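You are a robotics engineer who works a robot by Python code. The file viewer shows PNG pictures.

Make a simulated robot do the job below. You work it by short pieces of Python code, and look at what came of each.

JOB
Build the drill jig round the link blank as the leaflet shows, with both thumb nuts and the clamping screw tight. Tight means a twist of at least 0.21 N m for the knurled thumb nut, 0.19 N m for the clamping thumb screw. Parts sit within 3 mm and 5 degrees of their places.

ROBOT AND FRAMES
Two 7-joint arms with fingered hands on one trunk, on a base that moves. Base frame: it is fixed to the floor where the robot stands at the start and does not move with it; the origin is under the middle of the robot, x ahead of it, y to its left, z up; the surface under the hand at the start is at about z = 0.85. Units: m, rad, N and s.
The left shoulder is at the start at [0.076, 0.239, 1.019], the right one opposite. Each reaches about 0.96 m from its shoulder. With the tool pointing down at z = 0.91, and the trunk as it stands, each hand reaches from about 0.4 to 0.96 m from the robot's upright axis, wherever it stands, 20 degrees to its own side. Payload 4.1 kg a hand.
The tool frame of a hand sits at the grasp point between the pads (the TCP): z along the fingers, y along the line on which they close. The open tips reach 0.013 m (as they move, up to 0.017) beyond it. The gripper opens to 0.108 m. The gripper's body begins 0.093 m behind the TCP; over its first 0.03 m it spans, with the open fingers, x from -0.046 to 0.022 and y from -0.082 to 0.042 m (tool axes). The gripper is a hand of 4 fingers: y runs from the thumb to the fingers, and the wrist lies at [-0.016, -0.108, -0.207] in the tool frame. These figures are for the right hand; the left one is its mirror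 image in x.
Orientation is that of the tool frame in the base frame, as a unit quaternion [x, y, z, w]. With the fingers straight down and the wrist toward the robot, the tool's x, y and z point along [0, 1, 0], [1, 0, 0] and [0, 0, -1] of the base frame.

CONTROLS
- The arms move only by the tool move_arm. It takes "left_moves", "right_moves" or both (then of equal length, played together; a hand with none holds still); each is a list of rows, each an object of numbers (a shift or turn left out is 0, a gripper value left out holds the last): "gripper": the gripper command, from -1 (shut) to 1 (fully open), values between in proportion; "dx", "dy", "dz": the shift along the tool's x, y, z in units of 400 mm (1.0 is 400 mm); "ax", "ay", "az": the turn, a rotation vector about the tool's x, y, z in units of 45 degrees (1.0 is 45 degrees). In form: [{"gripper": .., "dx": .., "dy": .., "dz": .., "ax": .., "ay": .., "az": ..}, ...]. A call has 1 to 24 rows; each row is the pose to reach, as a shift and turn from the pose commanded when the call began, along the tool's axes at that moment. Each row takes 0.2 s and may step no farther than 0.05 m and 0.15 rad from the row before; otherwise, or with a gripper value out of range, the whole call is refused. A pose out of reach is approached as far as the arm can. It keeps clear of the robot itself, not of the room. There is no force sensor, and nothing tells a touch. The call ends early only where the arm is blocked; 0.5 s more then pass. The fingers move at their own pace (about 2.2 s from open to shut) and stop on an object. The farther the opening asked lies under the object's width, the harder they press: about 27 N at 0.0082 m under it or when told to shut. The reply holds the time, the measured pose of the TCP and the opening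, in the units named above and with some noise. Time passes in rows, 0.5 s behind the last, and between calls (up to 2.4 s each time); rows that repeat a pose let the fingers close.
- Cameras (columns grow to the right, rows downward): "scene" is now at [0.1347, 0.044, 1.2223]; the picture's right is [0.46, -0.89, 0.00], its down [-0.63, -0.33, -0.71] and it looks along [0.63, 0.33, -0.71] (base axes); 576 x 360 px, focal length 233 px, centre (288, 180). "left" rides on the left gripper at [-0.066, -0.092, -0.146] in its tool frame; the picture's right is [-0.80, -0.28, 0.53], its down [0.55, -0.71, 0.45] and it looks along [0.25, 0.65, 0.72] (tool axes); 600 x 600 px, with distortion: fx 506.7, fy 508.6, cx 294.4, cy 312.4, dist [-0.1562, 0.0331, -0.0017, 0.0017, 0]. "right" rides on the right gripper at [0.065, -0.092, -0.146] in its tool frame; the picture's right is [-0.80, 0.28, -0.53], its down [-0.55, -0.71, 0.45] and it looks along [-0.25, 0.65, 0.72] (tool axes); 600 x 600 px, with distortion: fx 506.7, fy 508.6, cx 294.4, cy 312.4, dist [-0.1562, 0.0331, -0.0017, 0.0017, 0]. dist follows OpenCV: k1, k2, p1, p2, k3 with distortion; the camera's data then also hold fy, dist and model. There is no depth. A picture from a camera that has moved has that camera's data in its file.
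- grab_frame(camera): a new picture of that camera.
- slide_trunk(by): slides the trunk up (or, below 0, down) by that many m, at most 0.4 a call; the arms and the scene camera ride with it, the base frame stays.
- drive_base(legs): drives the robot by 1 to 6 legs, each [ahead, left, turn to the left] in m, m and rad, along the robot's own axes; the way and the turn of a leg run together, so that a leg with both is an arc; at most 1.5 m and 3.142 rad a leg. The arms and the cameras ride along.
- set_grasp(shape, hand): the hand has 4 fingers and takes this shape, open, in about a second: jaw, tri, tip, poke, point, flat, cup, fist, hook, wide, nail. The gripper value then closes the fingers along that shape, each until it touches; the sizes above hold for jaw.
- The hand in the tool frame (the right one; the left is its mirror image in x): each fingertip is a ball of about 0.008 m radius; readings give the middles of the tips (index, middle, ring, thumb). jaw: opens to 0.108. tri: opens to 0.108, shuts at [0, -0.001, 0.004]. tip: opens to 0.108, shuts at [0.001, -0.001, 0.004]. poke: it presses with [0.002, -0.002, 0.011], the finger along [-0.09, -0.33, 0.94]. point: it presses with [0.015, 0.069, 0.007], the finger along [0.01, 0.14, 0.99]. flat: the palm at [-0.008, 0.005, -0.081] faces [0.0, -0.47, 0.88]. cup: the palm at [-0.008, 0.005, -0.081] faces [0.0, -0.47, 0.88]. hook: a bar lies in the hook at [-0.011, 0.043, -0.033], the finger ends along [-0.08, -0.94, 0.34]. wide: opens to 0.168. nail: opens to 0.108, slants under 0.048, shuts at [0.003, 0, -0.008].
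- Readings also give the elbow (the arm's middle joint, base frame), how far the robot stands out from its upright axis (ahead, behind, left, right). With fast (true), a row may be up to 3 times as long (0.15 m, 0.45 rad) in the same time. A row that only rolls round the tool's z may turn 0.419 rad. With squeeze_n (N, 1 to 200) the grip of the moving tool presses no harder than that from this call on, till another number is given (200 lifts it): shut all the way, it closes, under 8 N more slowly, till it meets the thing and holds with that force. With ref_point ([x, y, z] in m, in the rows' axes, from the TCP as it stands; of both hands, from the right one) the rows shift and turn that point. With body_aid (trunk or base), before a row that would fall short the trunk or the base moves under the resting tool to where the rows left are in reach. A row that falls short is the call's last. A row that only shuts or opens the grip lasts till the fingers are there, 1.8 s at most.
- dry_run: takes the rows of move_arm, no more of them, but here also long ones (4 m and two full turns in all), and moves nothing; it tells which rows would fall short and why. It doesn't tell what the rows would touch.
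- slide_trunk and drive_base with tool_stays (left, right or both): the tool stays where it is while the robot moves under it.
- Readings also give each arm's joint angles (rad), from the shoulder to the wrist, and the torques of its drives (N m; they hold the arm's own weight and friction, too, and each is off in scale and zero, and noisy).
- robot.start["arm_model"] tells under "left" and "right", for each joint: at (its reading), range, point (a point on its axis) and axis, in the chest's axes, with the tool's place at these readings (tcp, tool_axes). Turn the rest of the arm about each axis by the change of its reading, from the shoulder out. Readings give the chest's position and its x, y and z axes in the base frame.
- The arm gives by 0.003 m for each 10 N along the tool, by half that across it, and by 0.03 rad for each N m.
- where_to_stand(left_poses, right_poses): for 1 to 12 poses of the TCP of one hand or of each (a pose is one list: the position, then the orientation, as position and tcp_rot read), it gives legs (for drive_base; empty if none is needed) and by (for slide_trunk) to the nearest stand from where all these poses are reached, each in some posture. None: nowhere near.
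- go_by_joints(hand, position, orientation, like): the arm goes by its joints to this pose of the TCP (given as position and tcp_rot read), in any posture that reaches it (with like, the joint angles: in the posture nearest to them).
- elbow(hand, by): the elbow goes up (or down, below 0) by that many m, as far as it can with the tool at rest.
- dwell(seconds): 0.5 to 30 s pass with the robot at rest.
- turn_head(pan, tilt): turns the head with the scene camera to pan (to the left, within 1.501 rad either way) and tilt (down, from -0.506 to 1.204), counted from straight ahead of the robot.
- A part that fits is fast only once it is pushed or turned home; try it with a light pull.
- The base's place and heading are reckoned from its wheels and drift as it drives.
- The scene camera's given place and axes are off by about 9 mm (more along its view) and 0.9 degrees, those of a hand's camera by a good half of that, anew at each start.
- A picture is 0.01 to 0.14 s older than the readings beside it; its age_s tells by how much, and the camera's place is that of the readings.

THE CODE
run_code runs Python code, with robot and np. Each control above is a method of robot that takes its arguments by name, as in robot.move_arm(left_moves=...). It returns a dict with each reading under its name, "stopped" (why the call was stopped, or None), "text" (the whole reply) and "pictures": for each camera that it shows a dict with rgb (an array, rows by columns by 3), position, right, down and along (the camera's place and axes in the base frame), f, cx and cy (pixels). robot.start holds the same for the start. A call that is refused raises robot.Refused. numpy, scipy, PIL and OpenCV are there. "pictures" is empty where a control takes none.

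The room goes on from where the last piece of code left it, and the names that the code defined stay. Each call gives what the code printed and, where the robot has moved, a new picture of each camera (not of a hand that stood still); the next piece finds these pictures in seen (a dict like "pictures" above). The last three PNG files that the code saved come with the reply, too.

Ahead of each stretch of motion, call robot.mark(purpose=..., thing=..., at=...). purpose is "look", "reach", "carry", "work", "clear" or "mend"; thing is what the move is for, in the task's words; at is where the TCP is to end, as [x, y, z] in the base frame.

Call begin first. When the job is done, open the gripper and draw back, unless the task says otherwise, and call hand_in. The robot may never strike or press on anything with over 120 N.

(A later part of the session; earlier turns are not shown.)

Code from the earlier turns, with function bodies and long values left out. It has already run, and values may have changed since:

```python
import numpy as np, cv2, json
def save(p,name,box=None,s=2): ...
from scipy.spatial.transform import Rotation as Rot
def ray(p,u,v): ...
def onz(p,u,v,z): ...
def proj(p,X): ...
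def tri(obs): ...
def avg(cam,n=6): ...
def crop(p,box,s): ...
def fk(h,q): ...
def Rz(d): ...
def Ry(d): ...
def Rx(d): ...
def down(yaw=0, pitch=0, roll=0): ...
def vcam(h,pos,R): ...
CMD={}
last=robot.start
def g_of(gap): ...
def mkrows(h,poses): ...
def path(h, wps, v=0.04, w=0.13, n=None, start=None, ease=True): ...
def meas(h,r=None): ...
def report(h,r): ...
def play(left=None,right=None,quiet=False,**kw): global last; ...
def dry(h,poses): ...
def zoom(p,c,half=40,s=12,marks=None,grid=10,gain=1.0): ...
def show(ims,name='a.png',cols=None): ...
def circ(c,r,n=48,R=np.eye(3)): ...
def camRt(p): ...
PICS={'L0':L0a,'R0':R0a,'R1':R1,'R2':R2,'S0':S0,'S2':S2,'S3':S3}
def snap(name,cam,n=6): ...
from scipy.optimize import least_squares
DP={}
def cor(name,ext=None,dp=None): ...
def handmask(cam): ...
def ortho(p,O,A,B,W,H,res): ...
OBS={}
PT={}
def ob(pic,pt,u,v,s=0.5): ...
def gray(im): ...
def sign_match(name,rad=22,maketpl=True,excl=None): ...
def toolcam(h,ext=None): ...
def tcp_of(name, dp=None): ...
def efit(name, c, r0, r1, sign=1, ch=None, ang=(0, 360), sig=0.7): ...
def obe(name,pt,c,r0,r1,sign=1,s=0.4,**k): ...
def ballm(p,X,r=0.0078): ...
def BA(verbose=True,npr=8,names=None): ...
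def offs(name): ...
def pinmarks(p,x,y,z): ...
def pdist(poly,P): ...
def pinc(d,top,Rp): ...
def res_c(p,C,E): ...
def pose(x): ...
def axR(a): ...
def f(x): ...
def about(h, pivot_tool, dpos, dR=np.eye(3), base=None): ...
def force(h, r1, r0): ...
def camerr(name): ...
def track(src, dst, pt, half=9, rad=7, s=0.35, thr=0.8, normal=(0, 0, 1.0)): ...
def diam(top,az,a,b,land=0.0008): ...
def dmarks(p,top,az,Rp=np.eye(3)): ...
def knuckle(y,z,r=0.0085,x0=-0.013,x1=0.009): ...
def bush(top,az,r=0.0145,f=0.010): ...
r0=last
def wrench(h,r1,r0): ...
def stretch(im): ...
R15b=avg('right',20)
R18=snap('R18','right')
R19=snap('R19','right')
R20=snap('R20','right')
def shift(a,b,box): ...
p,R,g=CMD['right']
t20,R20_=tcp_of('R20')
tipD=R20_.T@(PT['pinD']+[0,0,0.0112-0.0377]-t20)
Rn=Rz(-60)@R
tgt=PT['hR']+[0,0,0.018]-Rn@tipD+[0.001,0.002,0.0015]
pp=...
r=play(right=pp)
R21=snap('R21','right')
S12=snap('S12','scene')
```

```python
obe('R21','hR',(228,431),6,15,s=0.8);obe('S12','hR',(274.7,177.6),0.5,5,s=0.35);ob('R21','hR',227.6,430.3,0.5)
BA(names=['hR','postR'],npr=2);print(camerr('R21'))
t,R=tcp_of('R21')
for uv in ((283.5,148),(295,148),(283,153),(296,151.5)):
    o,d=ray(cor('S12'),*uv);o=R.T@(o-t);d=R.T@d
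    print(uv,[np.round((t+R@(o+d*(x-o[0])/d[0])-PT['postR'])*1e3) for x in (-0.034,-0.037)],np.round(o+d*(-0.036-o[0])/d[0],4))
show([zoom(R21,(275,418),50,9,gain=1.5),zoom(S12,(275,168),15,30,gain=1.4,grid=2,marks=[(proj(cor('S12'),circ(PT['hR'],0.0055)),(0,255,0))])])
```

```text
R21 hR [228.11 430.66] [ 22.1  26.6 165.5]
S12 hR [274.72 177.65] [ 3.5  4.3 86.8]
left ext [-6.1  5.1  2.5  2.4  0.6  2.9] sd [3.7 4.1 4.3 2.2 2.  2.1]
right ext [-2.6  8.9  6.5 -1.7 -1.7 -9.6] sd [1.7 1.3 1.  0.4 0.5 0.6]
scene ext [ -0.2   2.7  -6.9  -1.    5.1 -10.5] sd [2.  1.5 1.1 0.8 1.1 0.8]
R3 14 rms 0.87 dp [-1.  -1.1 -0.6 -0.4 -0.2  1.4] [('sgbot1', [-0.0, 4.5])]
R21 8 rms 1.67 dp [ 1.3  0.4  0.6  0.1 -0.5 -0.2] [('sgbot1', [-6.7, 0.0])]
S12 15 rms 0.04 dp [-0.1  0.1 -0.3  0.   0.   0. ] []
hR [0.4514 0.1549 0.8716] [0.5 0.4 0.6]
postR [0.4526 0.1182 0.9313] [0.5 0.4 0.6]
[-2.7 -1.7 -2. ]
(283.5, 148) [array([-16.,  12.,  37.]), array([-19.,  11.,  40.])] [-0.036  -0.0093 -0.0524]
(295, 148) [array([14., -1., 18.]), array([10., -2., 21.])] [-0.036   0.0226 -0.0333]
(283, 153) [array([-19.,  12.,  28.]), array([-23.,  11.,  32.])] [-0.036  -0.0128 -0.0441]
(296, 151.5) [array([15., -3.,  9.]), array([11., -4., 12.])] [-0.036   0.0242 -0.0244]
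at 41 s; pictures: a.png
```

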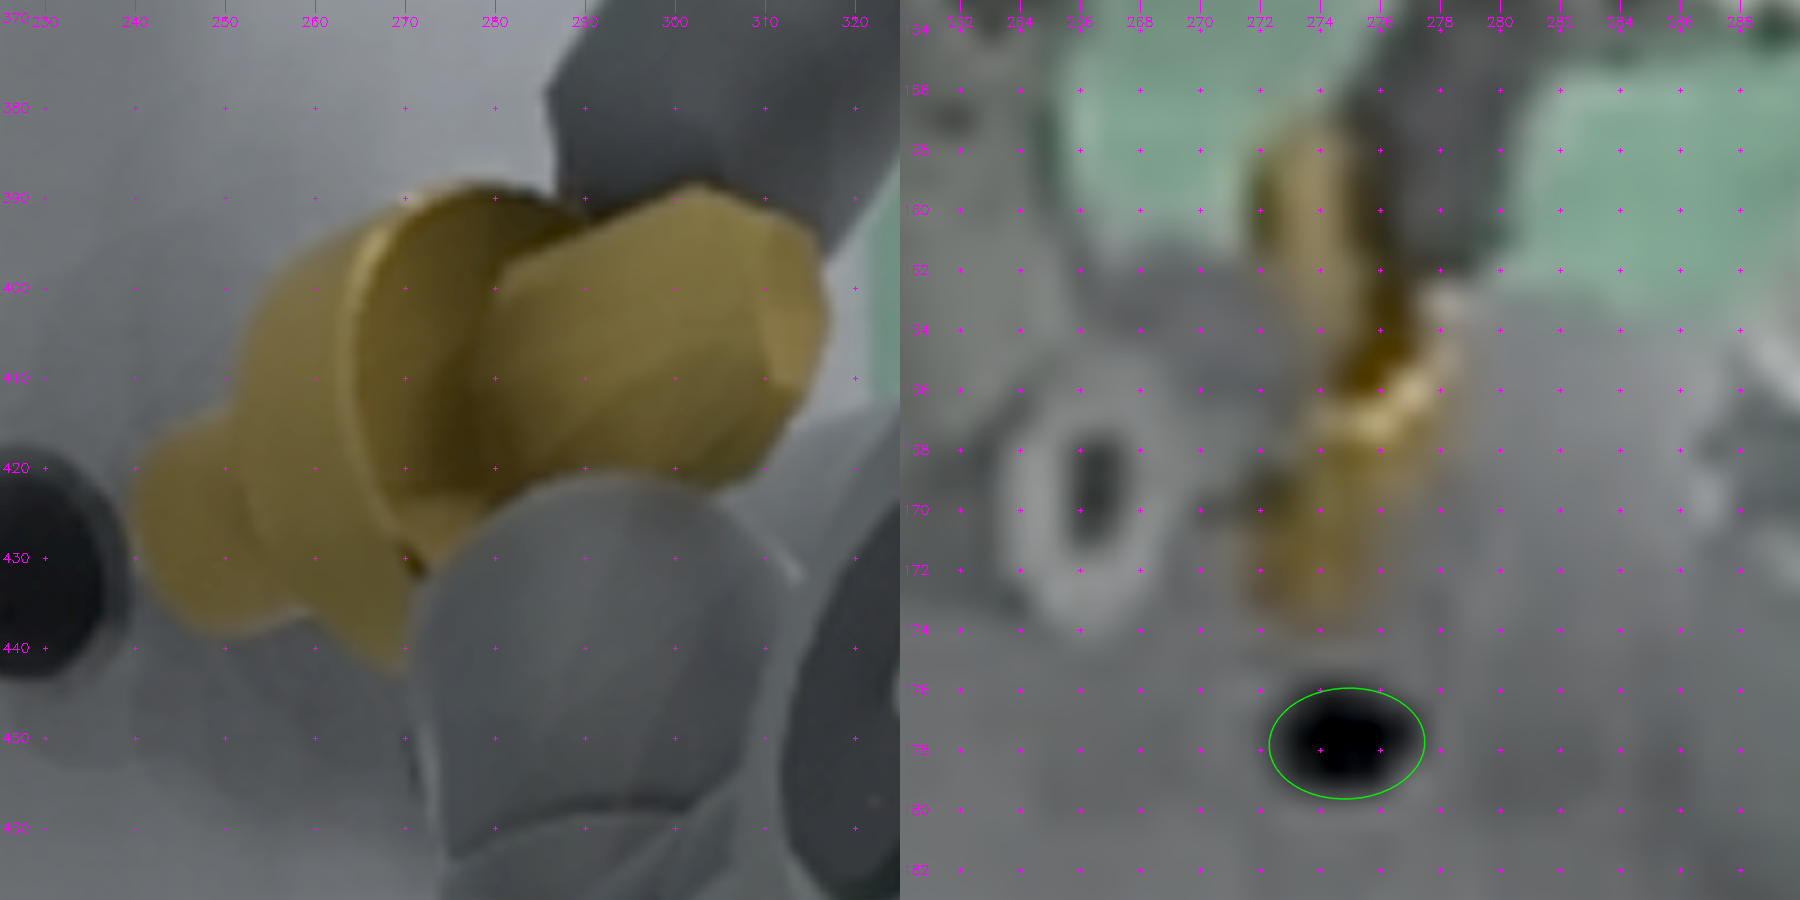

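```python
for k in ('R21',): OBS.pop((k,'sgbot1'),None)
def prune():
    n=[]
    for (a,b),(u,v,s_) in list(OBS.items()):
        if b.startswith('sg') and b in PT and a in DP and np.abs(proj(cor(a),PT[b])-[u,v]).max()>1.6: OBS.pop((a,b));n.append((a,b))
    return n
BA(verbose=False);print(prune());BA(names=['hR','hL','postR','postL','rk'],npr=2)
t,R=tcp_of('R21');print(camerr('R21'))
PDn=[0.0036,0.016,0.006,0.00995,0.0078,0.014,0.0049]
E21={2:[(262.3,406),(265,395),(276,388),(264,420),(269,430)],3:[(251.3,414),(253,403),(253.5,425),(259,435.5),(268,442.7)],4:[(239.7,424),(242,417),(242.5,433),(250,438.5)]}
def f(x):
    top,Rp=pose(x);C=pinc(PDn,top,Rp);tip=C[4][:-1].mean(0)
    return np.concatenate([res_c(cor('R21'),C,E21)/0.5,(proj(cor('R21'),top)-[313,402])/0.7,(proj(cor('S12'),tip)-[273.8,172.6])/0.4,(proj(cor('S12'),top)-[273.8,158.2])/0.6])
s=least_squares(f,[0,0,-0.012,0,0],x_scale=[1e-3]*3+[0.03,0.03]);print(s.x*1e3,np.round(s.fun,1),np.sqrt(np.diag(np.linalg.inv(s.jac.T@s.jac)))*1e3)
top,Rp=pose(s.x);C=pinc(PDn,top,Rp);tip=C[4][:-1].mean(0);print('tip-hole',(tip-PT['hR'])*1e3,'tilt',np.degrees(s.x[3:5]),'tip in tool',R.T@(tip-t))
print('base heading',np.degrees(np.arctan2(PT['postR'][0]-PT['postL'][0],PT['postL'][1]-PT['postR'][1])),np.degrees(np.arctan2(PT['hR'][0]-PT['hL'][0],PT['hL'][1]-PT['hR'][1])))
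def dmarks(p,top,az,Rp=np.eye(3)):
    top=np.array(top);L=[diam([0,0,0],az,0.0035,0.0019,0.0007),diam([0,0,-0.0048],az,0.0058,0.0032,0.0013),diam([0,0,-0.016],az,0.0058,0.0032,0.0013),circ([0,0,-0.016],0.0099),circ([0,0,-0.0238],0.0099)]
    return [proj(p,top+l@Rp.T) for l in L]
show([zoom(R21,(290,412),35,12,gain=1.5,marks=dmarks(cor('R21'),top,az,Rp)) for az in (-3,3)]+[zoom(R21,(290,412),35,12,gain=1.5,marks=dmarks(cor('R21'),top,9,Rp)),zoom(R15b,(305,412),35,12,gain=1.5,marks=dmarks(cor('R15'),PT['pinD'],63))],cols=2)
```

```text
[('R0', 'sgA0'), ('R3', 'sgbot1')]
left ext [-6.1  5.1  2.5  2.4  0.6  2.9] sd [3.7 4.1 4.3 2.2 2.  2.1]
right ext [-2.6  8.9  6.6 -1.7 -1.7 -9.6] sd [1.7 1.3 1.  0.4 0.5 0.6]
scene ext [ -0.2   2.7  -6.9  -1.    5.1 -10.5] sd [2.  1.5 1.1 0.8 1.1 0.8]
R21 7 rms 0.07 dp [ 1.3  0.4  0.6  0.1 -0.5 -0.2] []
S12 15 rms 0.04 dp [-0.1  0.1 -0.3  0.   0.   0. ] []
hR [0.4514 0.1549 0.8716] [0.5 0.4 0.6]
hL [0.4449 0.2908 0.8717] [0.5 0.4 0.7]
postR [0.4526 0.1182 0.9313] [0.5 0.4 0.6]
postL [0.4428 0.3276 0.9319] [0.6 0.4 0.7]
rk [0.5037 0.0158 0.8678] [0.6 0.4 0.7]
[-2.7 -1.7 -2. ]
[  1.5416  -2.163  -14.4653 -26.6565  24.6532] [ 0.9  2.  -0.2  1.5  2.1 -2.3 -1.1 -2.5 -1.1  0.2  0.5  0.8  0.1  0.7 -0.9  0.   0.9 -0.2 -1.   0. ] [0.298  0.4411 0.6617 7.4745 7.4922]
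tip-hole [-1.653   0.4465 16.8692] tilt [-1.5273  1.4125] tip in tool [ 0.0068 -0.0028  0.023 ]
base heading 2.6779660037308246 2.7474851963634372
at 41 s; pictures: a.png
```

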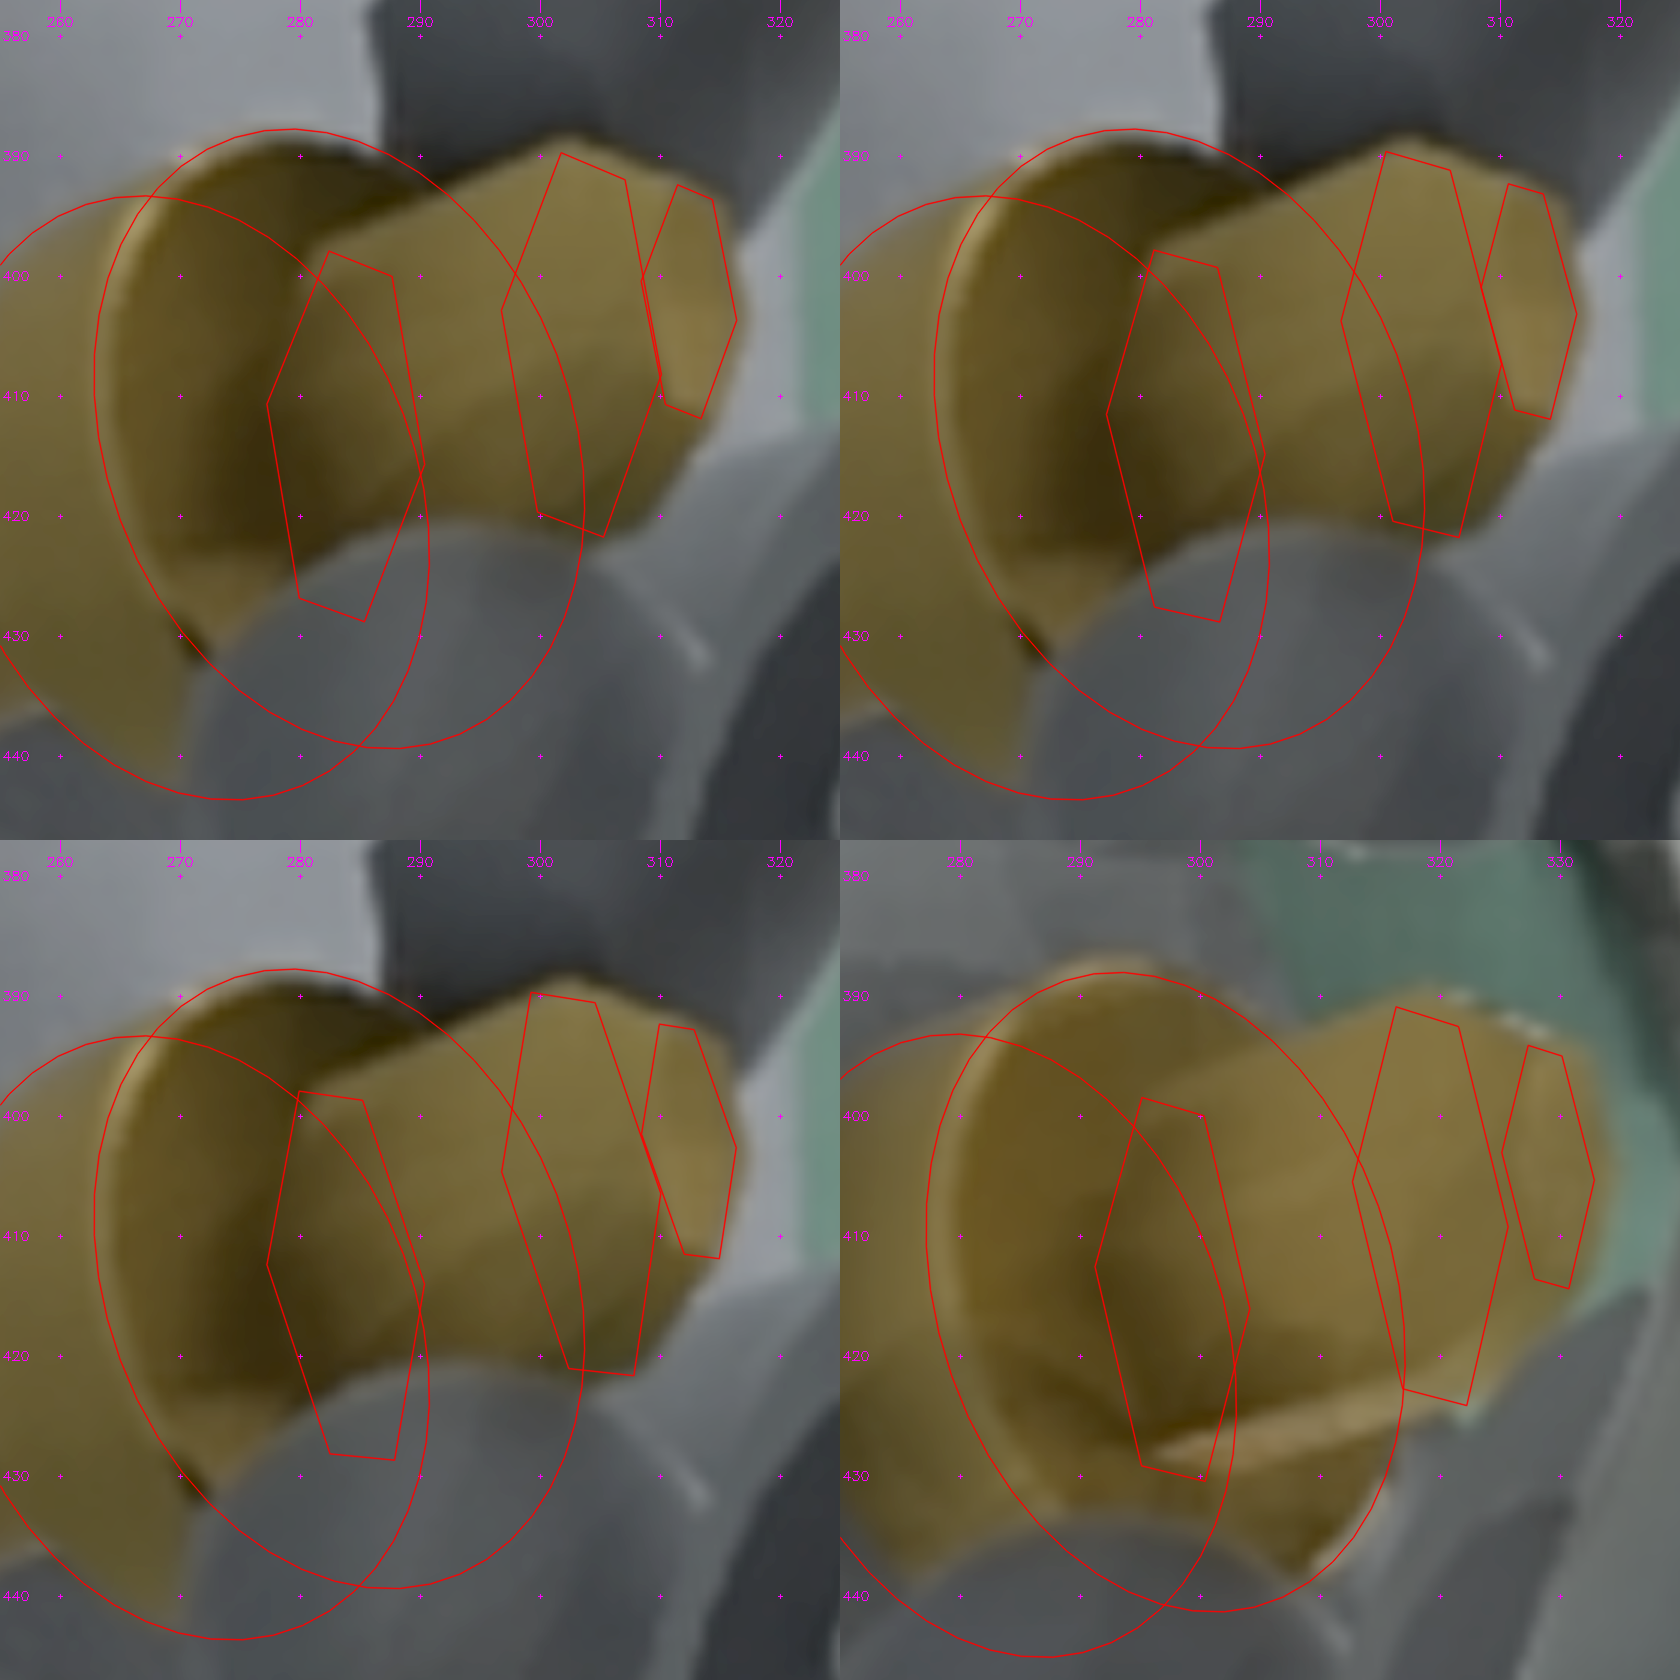

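```python
z=PT['pinD'][2]-0.016
for k,a,b in (('R2',(188.3,393.3),(199.3,408.3)),('R14',(223,417.5),(221.3,441.5)),('R6',(509,570),(516.5,583.5)),('R15',(295.3,397.8),(295.0,428.0))):
    A,B=onz(cor(k),*a,z),onz(cor(k),*b,z);d=A-B;print(k,np.degrees(np.arctan2(d[1],d[0])),np.linalg.norm(d),(A-PT['pinD'])[:2]*1e3,(B-PT['pinD'])[:2]*1e3)
def topview(name,c,half=0.014,res=0.00004,gain=1.3):
    n=int(2*half/res);im,_,_=ortho(cor(name),np.array(c)+[half,half,0],np.array([0,-1.,0]),np.array([-1.,0,0]),n,n,res)
    return (255*(im/255.)**(1/gain)).astype(np.uint8)
def tvdraw(im,c,polys,half=0.014,res=0.00004,col=(255,0,0)):
    im=im.copy()
    for P in polys:
        q=np.stack([(c[1]+half-P[:,1])/res,(c[0]+half-P[:,0])/res],1);cv2.polylines(im,[(q*16).round().astype(np.int32)],False,col,1,cv2.LINE_AA,4)
    return im
ims=[]
for k in ('R2','R14'):
    for dz,sh in ((0,(0.0035,0.0019,0.0007)),(-0.016,(0.0058,0.0032,0.0013))):
        c=PT['pinD']+[0,0,dz];ims.append(tvdraw(topview(k,c),c,[diam(c,63,*sh)]))
show(ims,cols=2)
```

```text
R2 64.32643923151923 0.01095114958172531 [1.5109 5.5082] [-3.2336 -4.3618]
R14 63.03178014136397 0.01065941375511642 [1.6935 5.3778] [-3.1405 -4.1225]
R6 58.36951310602301 0.011946984771927363 [3.0012 4.8401] [-3.2643 -5.3322]
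R15 62.34731560885812 0.011458352405948294 [1.6723 5.9488] [-3.6456 -4.2007]
at 41 s; pictures: a.png
```

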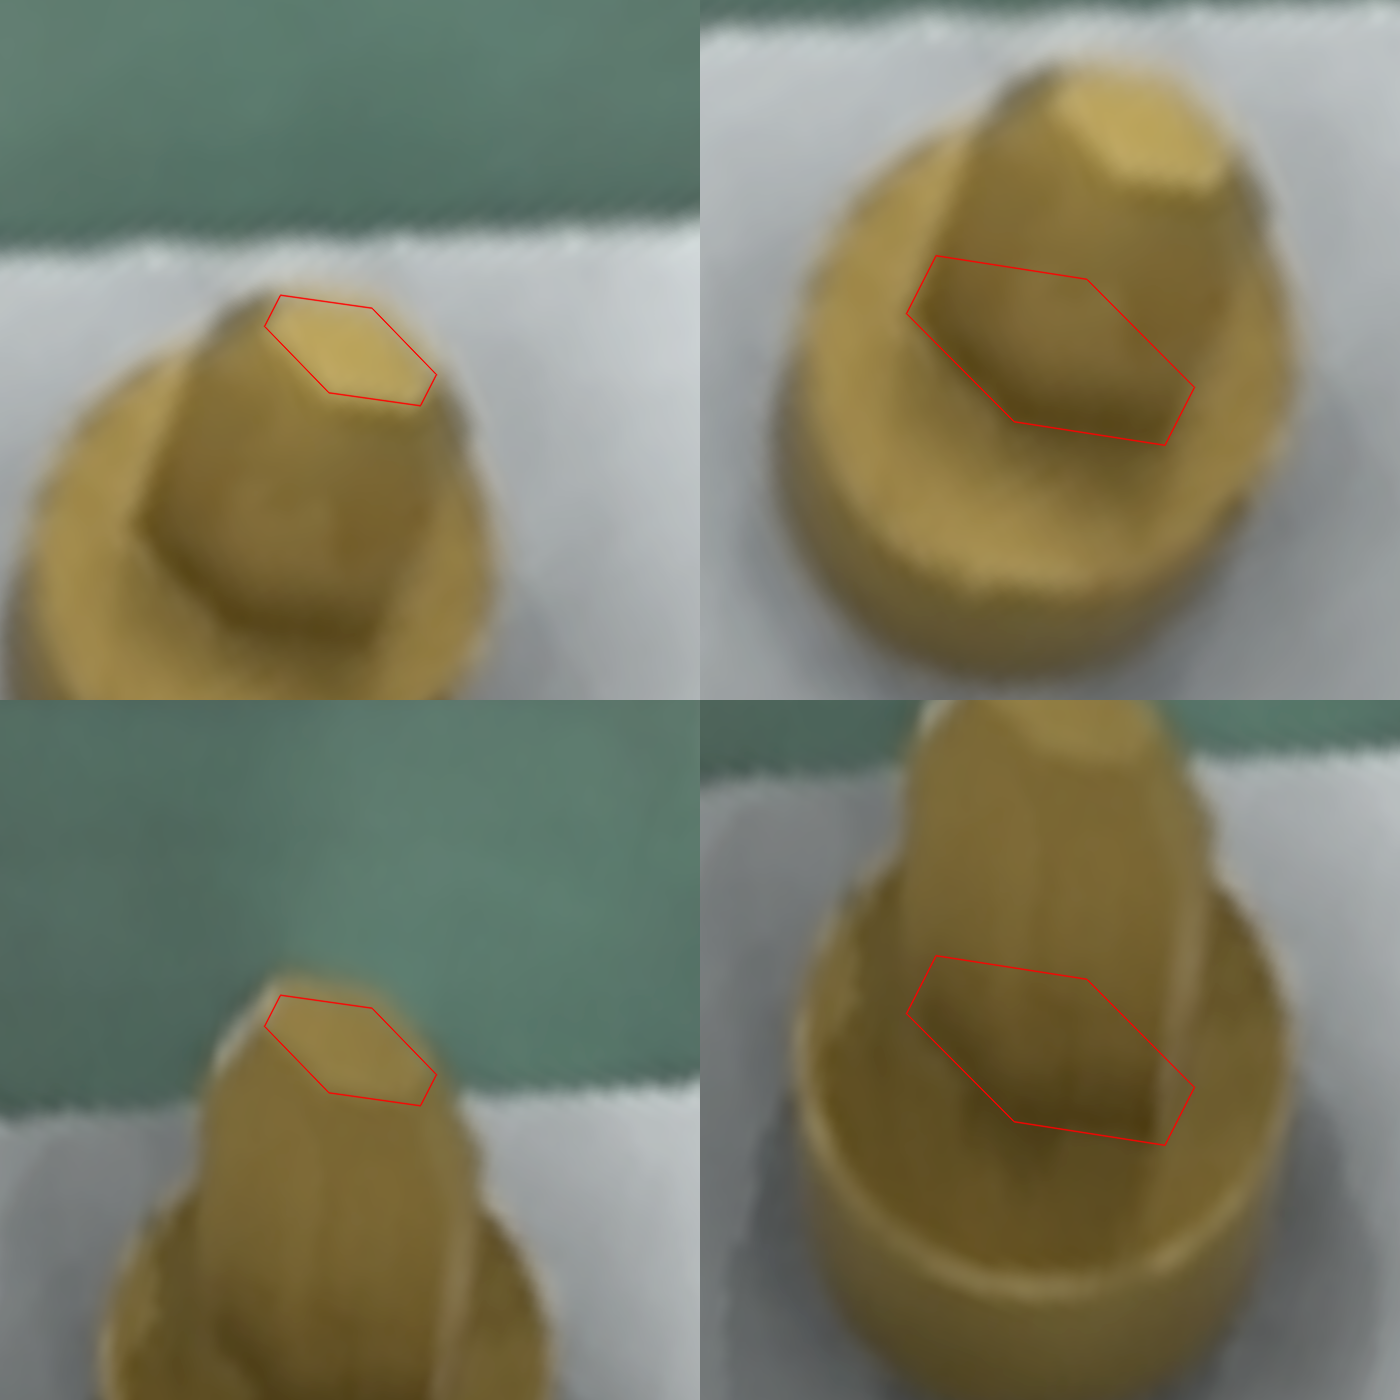

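```python
tipT=R.T@(tip-t);e0=(tip-PT['hR'])*1e3;dR=Rz(-1)@Ry(-1.4)@Rx(0.5)
r0=last
pp=[about('right',tipT,(np.array(o)-e0)*1e-3,dR) for o in ([0,0.3,11],[0,0.3,6],[0,0.2,2.5],[0,0,0],[0,0,-2],[0,0,-3.5])]
r=play(right=pp);print(r['right_fingertips'],force('right',r,r0))
R22=snap('R22','right');S13=snap('S13','scene');print(sign_match('R22'),sign_match('S13'));BA(verbose=False);print(prune(),camerr('R22'))
print(shift(R21,R22,(292,384,324,418)),shift(R21,R22,(254,384,290,410)))
show([zoom(R22,(275,418),50,9,gain=1.5,marks=[(proj(cor('R22'),circ(PT['hR'],0.006)),(0,255,0))]),zoom(S13,(283,165),25,18,gain=1.4)])
```

```text
right t 42.1 pos [0.4545 0.1519 0.8948] err mm [-0.7 -1.1  0.9] rot err deg [0.  0.1 0.1] gap 0.0115 
   q [2.126, 0.199, -1.536, 1.553, -1.587, 1.682, -1.14] tau [19.53, 15.79, 11.67, -4.49, -0.33, 0.08, 0.26] stopped None
[[0.0031, 0.0098, -0.0073], [-0.0087, -0.0027, -0.0626], [-0.0269, -0.0036, -0.0713], [0.0006, -0.0168, -0.0094]] [-1.   0.7  0.5]
5 12
[] [-1.2 -1.5 -0.8]
(np.float64(-3.75), np.float64(-3.75), 0.981) (np.float64(-0.5), np.float64(-0.25), 0.97)
at 42 s; pictures: scene, right, a.png
```

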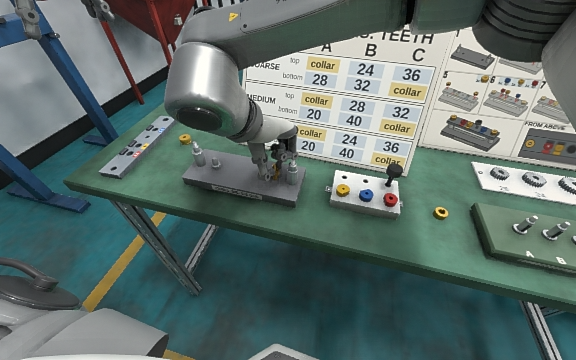

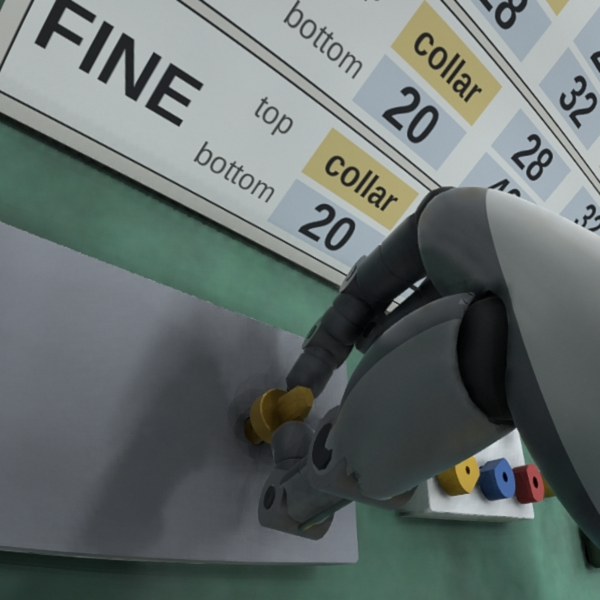

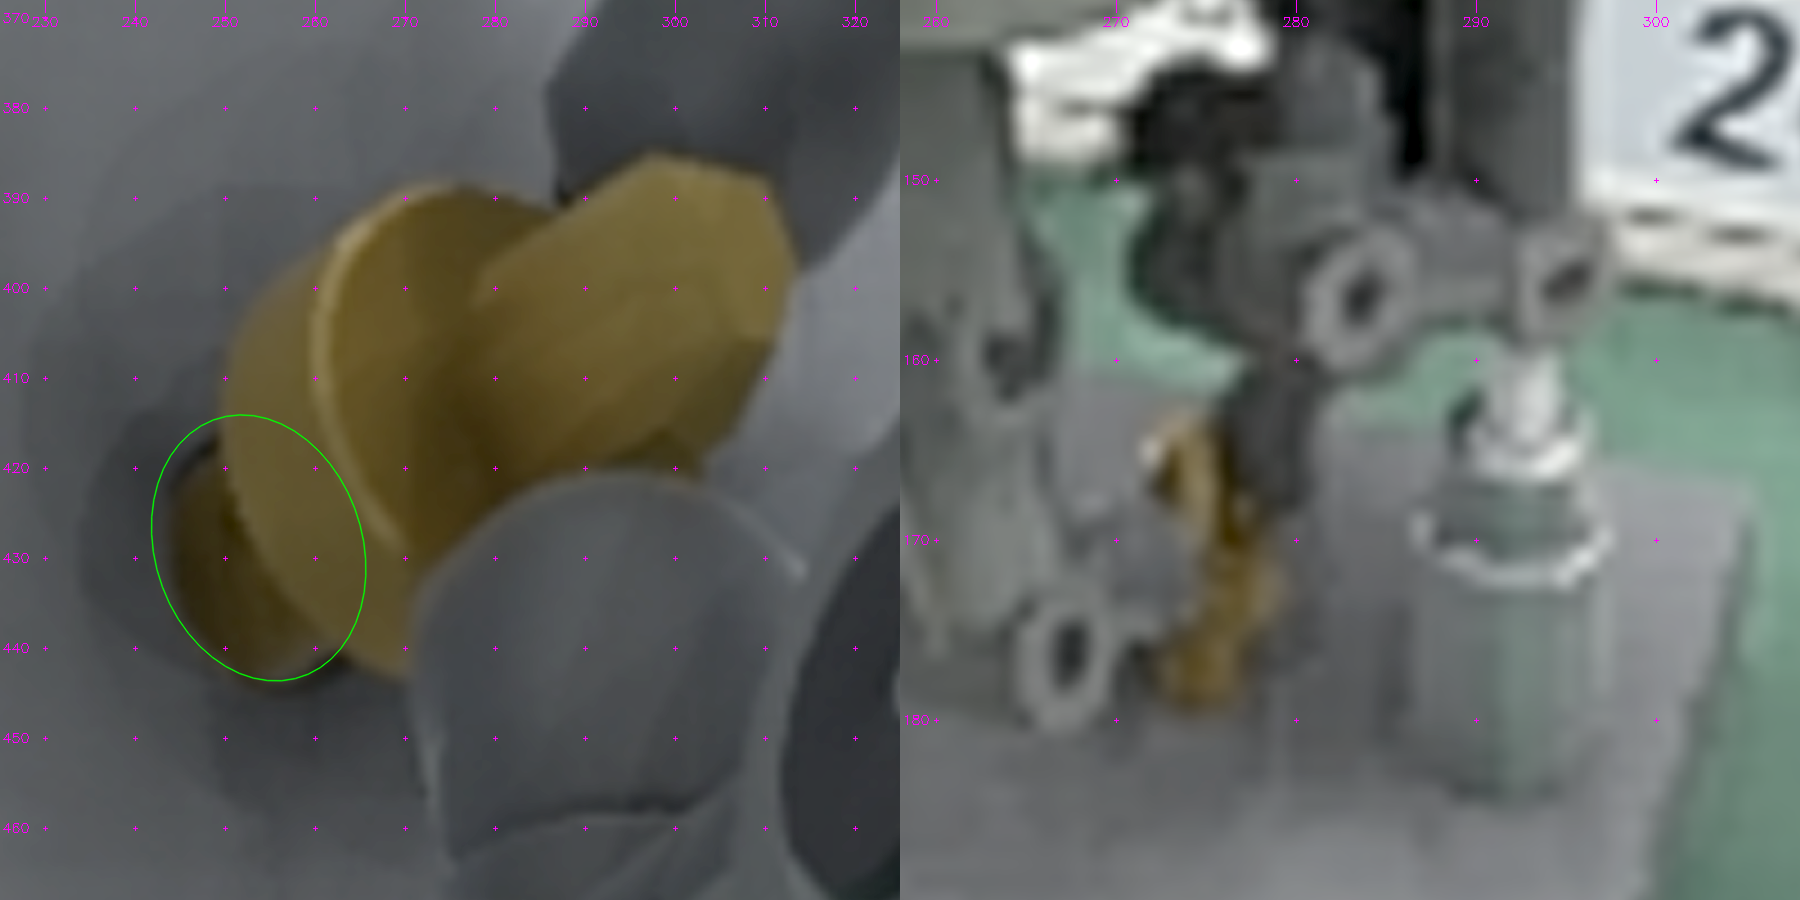

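```python
t,R=tcp_of('R22')
E22={2:[(259.5,405),(262,395),(273,388),(261,418),(267,428)],3:[(249.5,413),(251.5,403),(252,426),(259,437.5),(268,443)]}
def f(x):
    top,Rp=pose(x);C=pinc(PDn,top,Rp);tip=C[4][:-1].mean(0);ax=Rp[:,2];X=tip+ax*(PT['hR'][2]-0.001-tip[2])/ax[2]
    return np.concatenate([res_c(cor('R22'),C,E22)/0.5,(proj(cor('R22'),top)-[308.3,397])/0.7,(X-PT['hR'])[:2]/0.0005,(proj(cor('S13'),top)-[273.6,164.8])/0.6])
s=least_squares(f,s.x,x_scale=[1e-3]*3+[0.03,0.03]);print(s.x*1e3,np.round(s.fun,1),np.sqrt(np.diag(np.linalg.inv(s.jac.T@s.jac)))*1e3)
top,Rp=pose(s.x);C=pinc(PDn,top,Rp);tip=C[4][:-1].mean(0);col=top-Rp[:,2]*0.018;print('tip-hole',(tip-PT['hR'])*1e3,'collar-hole',(col-PT['hR'])*1e3,'tilt',np.degrees(s.x[3:5]),'collar in tool',R.T@(col-t))
for uv in ((283.3,156.3),(295,155.5)):
    o,d=ray(cor('S13'),*uv);o=R.T@(o-t);d=R.T@d
    print(uv,[np.round((t+R@(o+d*(x-o[0])/d[0])-PT['postR'])*1e3) for x in (-0.034,-0.037)])
show([zoom(R22,(285,415),45,10,gain=1.5,marks=dmarks(cor('R22'),top,3,Rp))])
```

```text
[   4.3631   -2.1963  -15.361  -111.8384   70.1941] [ 0.3  1.4 -0.4  1.2  0.7 -1.5  0.1 -1.6  0.3  0.1 -1.   0.4 -0.  -0.9 -1.  -1.2] [ 0.3909  0.5831  0.7611 14.9955 14.0917]
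tip-hole [-0.0637 -0.5323 -1.7126] collar-hole [ 1.3221  1.6757 17.9151] tilt [-6.4079  4.0218] collar in tool [ 0.0049 -0.0031  0.0026]
(283.3, 156.3) [array([-16.,  12.,  18.]), array([-20.,  11.,  21.])]
(295, 155.5) [array([14., -1., -1.]), array([10., -2.,  3.])]
at 42 s; pictures: a.png
```

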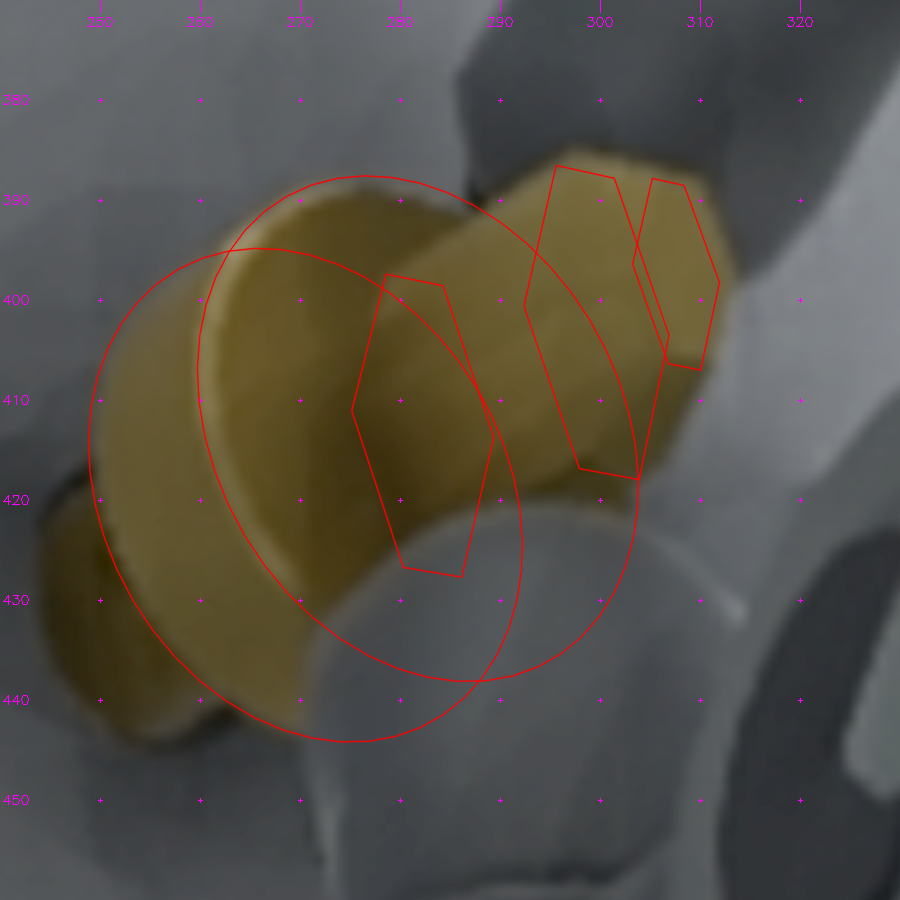

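```python
colT=R.T@(col-t);yax=CMD['right'][1][:,1]
def lean(d): return Rot.from_rotvec(-yax*np.radians(d)).as_matrix()
print((lean(8)@CMD['right'][1])[:,2],CMD['right'][1][:,2])
pp=[about('right',colT,np.array(o)*1e-3,lean(a)) for o,a in (([-0.9,-1.2,-0.3],0),([-1.3,-1.7,-1.8],1),([-1.3,-1.7,-3.5],3),([-1.3,-1.7,-5.5],5.5),([-1.3,-1.7,-7.5],7))]
r=play(right=pp);print(r['right_fingertips'],force('right',r,r0))
R23=snap('R23','right');S14=snap('S14','scene');print(sign_match('R23'),sign_match('S14'));BA(verbose=False);print(prune(),camerr('R23'))
show([zoom(R23,(280,415),45,10,gain=1.5,marks=dmarks(cor('R23'),PT['hR']+[0,0,0.0238+0.0048],3)),zoom(S14,(283,165),25,18,gain=1.4)])
```

```text
[-0.0771 -0.2843 -0.9556] [-0.0323 -0.156  -0.9872]
right t 43.5 pos [0.4533 0.15   0.8891] err mm [-0.7 -1.7  2.2] rot err deg [-0.3  0.1 -0.1] gap 0.0105 
   q [2.131, 0.138, -1.564, 1.464, -1.546, 1.749, -1.236] tau [19.82, 16.85, 11.91, -4.13, -0.1, -0.03, 0.32] stopped None
[[0.0034, 0.0086, -0.0069], [-0.0087, -0.0027, -0.0626], [-0.0269, -0.0036, -0.0713], [0.001, -0.0178, -0.009]] [-0.1  0.1 -0.2]
5 13
[] [-1.5 -2.  -1. ]
at 43 s; pictures: scene, right, a.png
```

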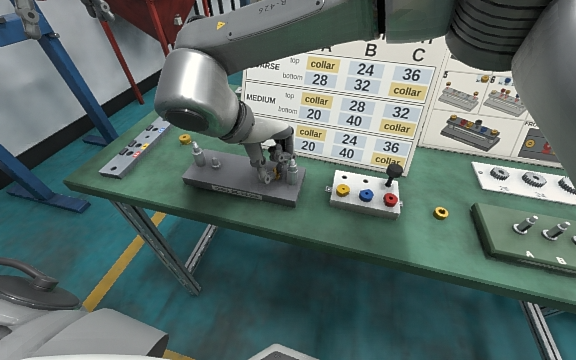

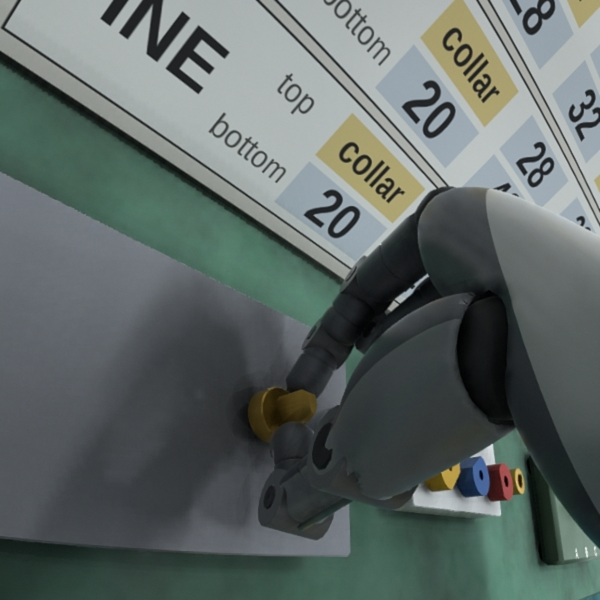

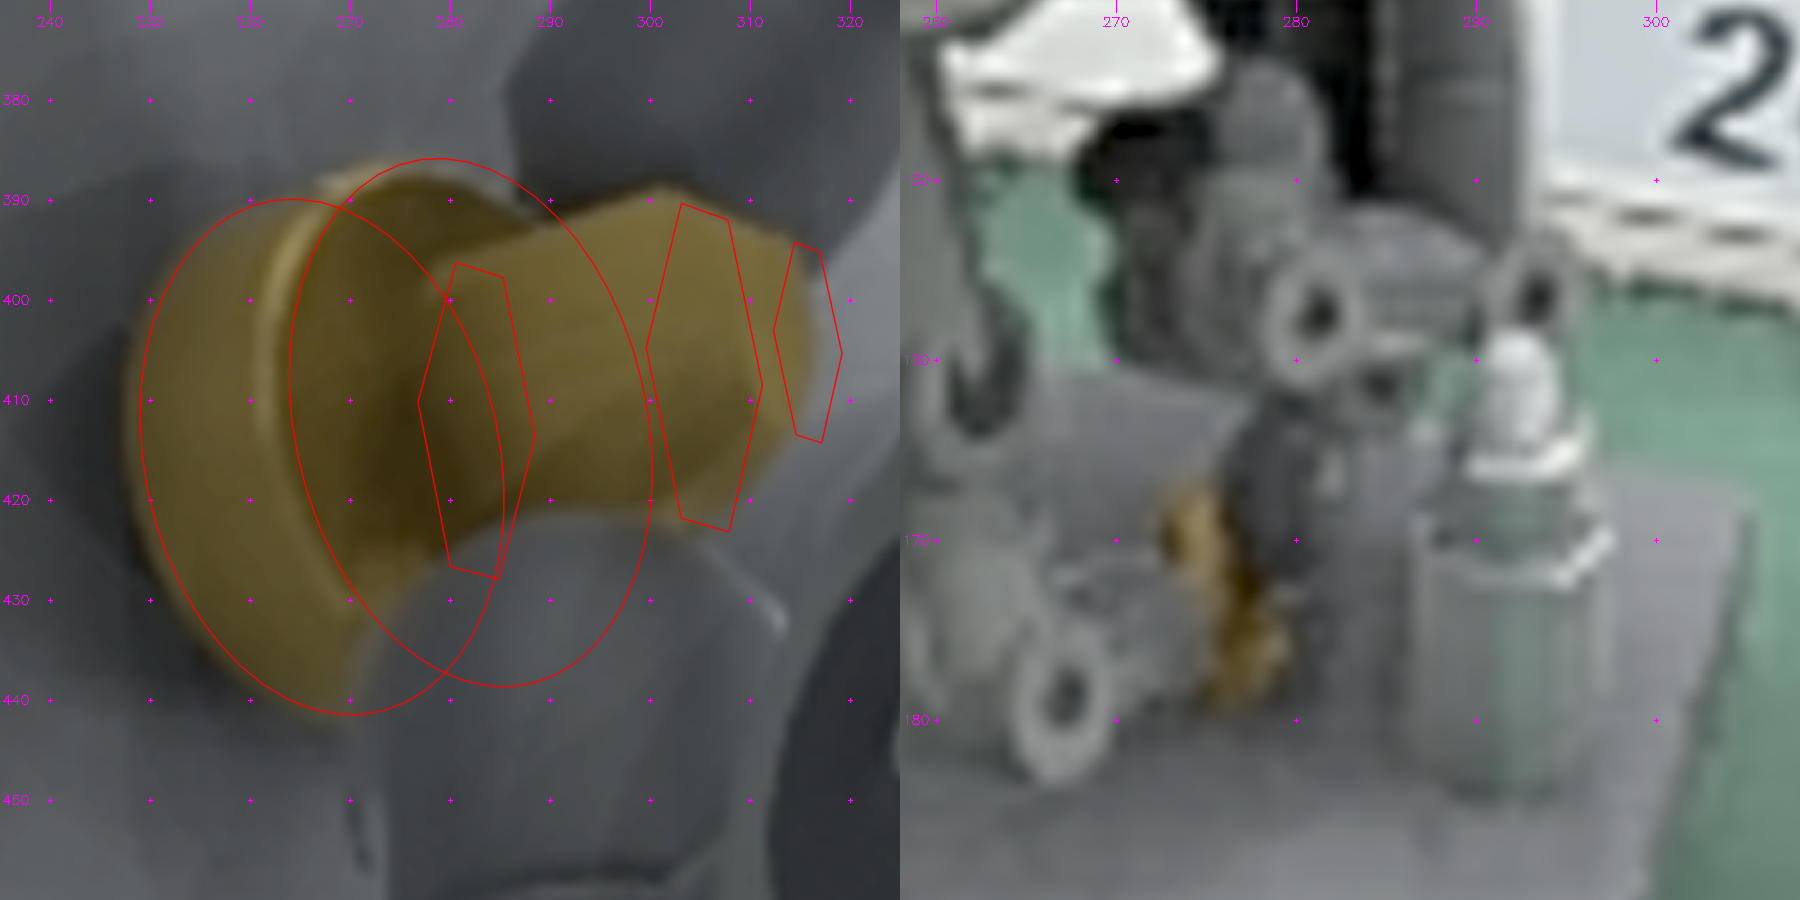

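```python
robot.mark(purpose="work",thing="diamond locating pin",at=[0.453,0.151,0.881])
r0=last
pp=[about('right',colT,np.array(o)*1e-3,lean(a)) for o,a in (([0,-0.4,-2],0.5),([0,-0.5,-4],1),([0,-0.5,-6],1))]
r=play(right=pp);print(r['right_fingertips'],force('right',r,r0))
R24=snap('R24','right');S15=snap('S15','scene');print(sign_match('R24'),sign_match('S15'));BA(verbose=False);print(prune(),camerr('R24'))
show([zoom(R24,(280,415),45,10,gain=1.5,marks=dmarks(cor('R24'),PT['hR']+[0,0,0.0238],3)),zoom(S15,(283,165),25,18,gain=1.4)])
```

```text
right t 44.4 pos [0.4539 0.1497 0.8833] err mm [-0.2 -1.6  2.3] rot err deg [ 0.1 -0.2 -0.1] gap 0.0093 
   q [2.126, 0.127, -1.573, 1.456, -1.55, 1.751, -1.241] tau [17.36, 12.98, 10.78, -4.09, -0.04, -1.04, 0.44] stopped None
[[0.0029, 0.0099, -0.0083], [-0.0087, -0.0027, -0.0626], [-0.0269, -0.0036, -0.0713], [0.0004, -0.0185, -0.0082]] [-0.5 -2.   7.3]
5 13
[] [-1.7 -1.9  0.9]
at 44 s; pictures: scene, right, a.png
```

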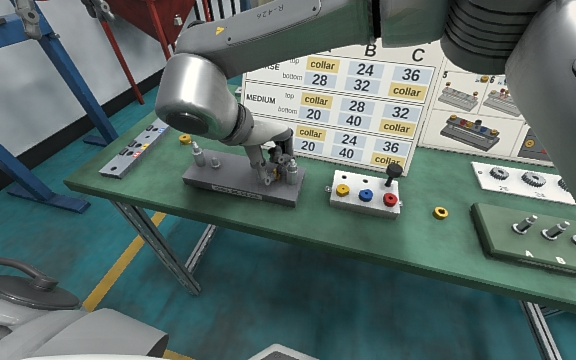

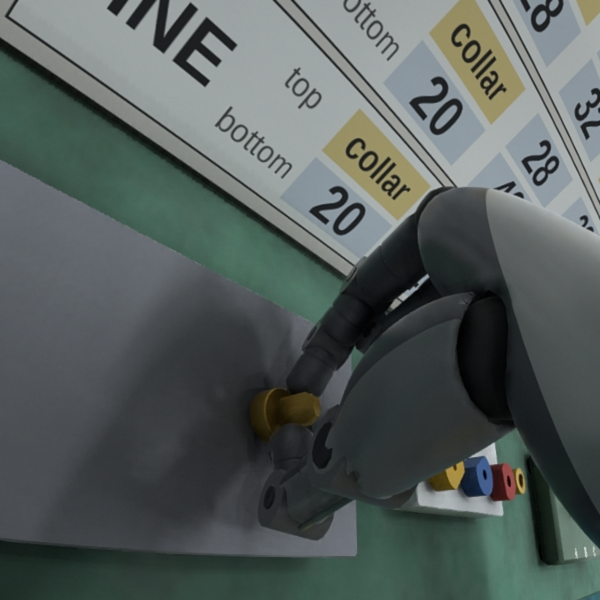

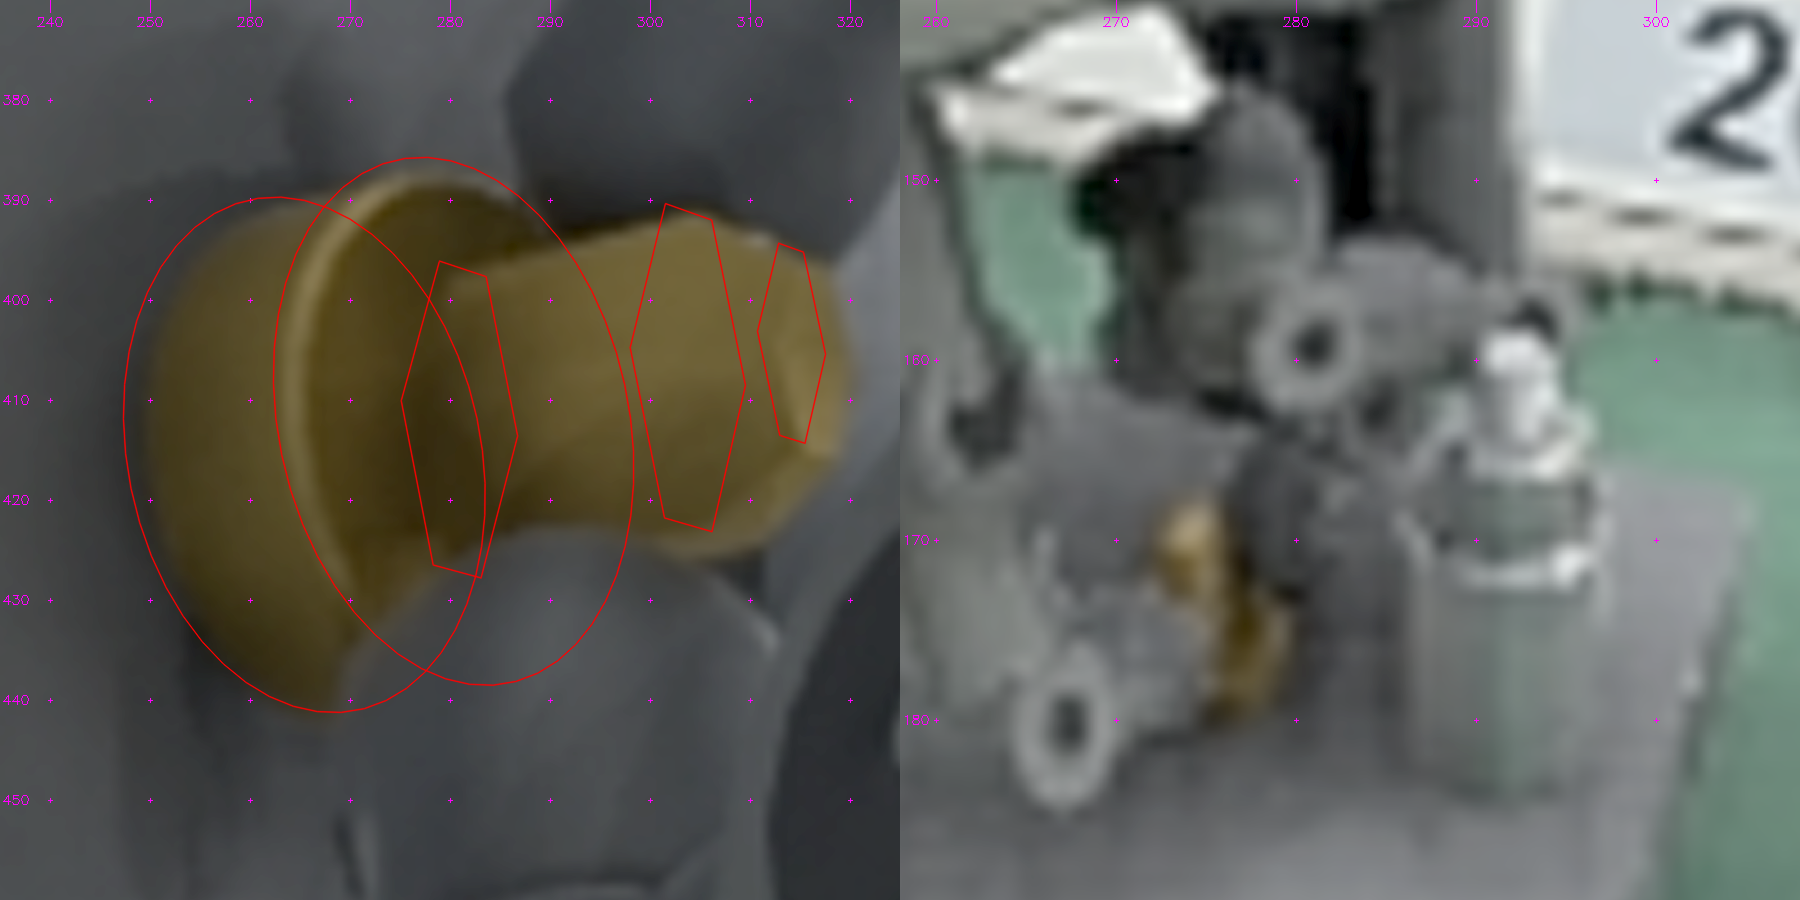

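```python
pp=[about('right',colT,np.array(o)*1e-3) for o in ([0,0.3,-1.5],[0,0.3,-3])]
r=play(right=pp);print(r['right_fingertips'],force('right',r,r0))
R25=snap('R25','right');print(sign_match('R25'));PICS['R25']['loose']=3;PICS['R24']['loose']=2;BA(verbose=False);print(prune(),camerr('R25'))
show([zoom(R25,(280,415),45,10,gain=1.5,marks=dmarks(cor('R25'),PT['hR']+[0,0,0.0238],3)),zoom(R24,(280,415),45,10,gain=1.5,marks=dmarks(cor('R24'),PT['hR']+[0,0,0.0238],3))])
```

```text
right t 45.3 pos [0.454  0.1488 0.8839] err mm [-0.1 -2.8  5.9] rot err deg [-0.1 -0.2  0. ] gap 0.0109 
   q [2.124, 0.126, -1.574, 1.452, -1.552, 1.751, -1.243] tau [15.52, 10.86, 9.93, -3.81, 0.05, -1.76, 0.62] stopped None
[[0.0029, 0.0099, -0.0083], [-0.0087, -0.0027, -0.0626], [-0.0269, -0.0036, -0.0713], [-0.0008, -0.0182, -0.0072]] [-0.9 -3.6 12.4]
5
[] [-0.9 -2.2  2.8]
at 45 s; pictures: scene, a.png
```

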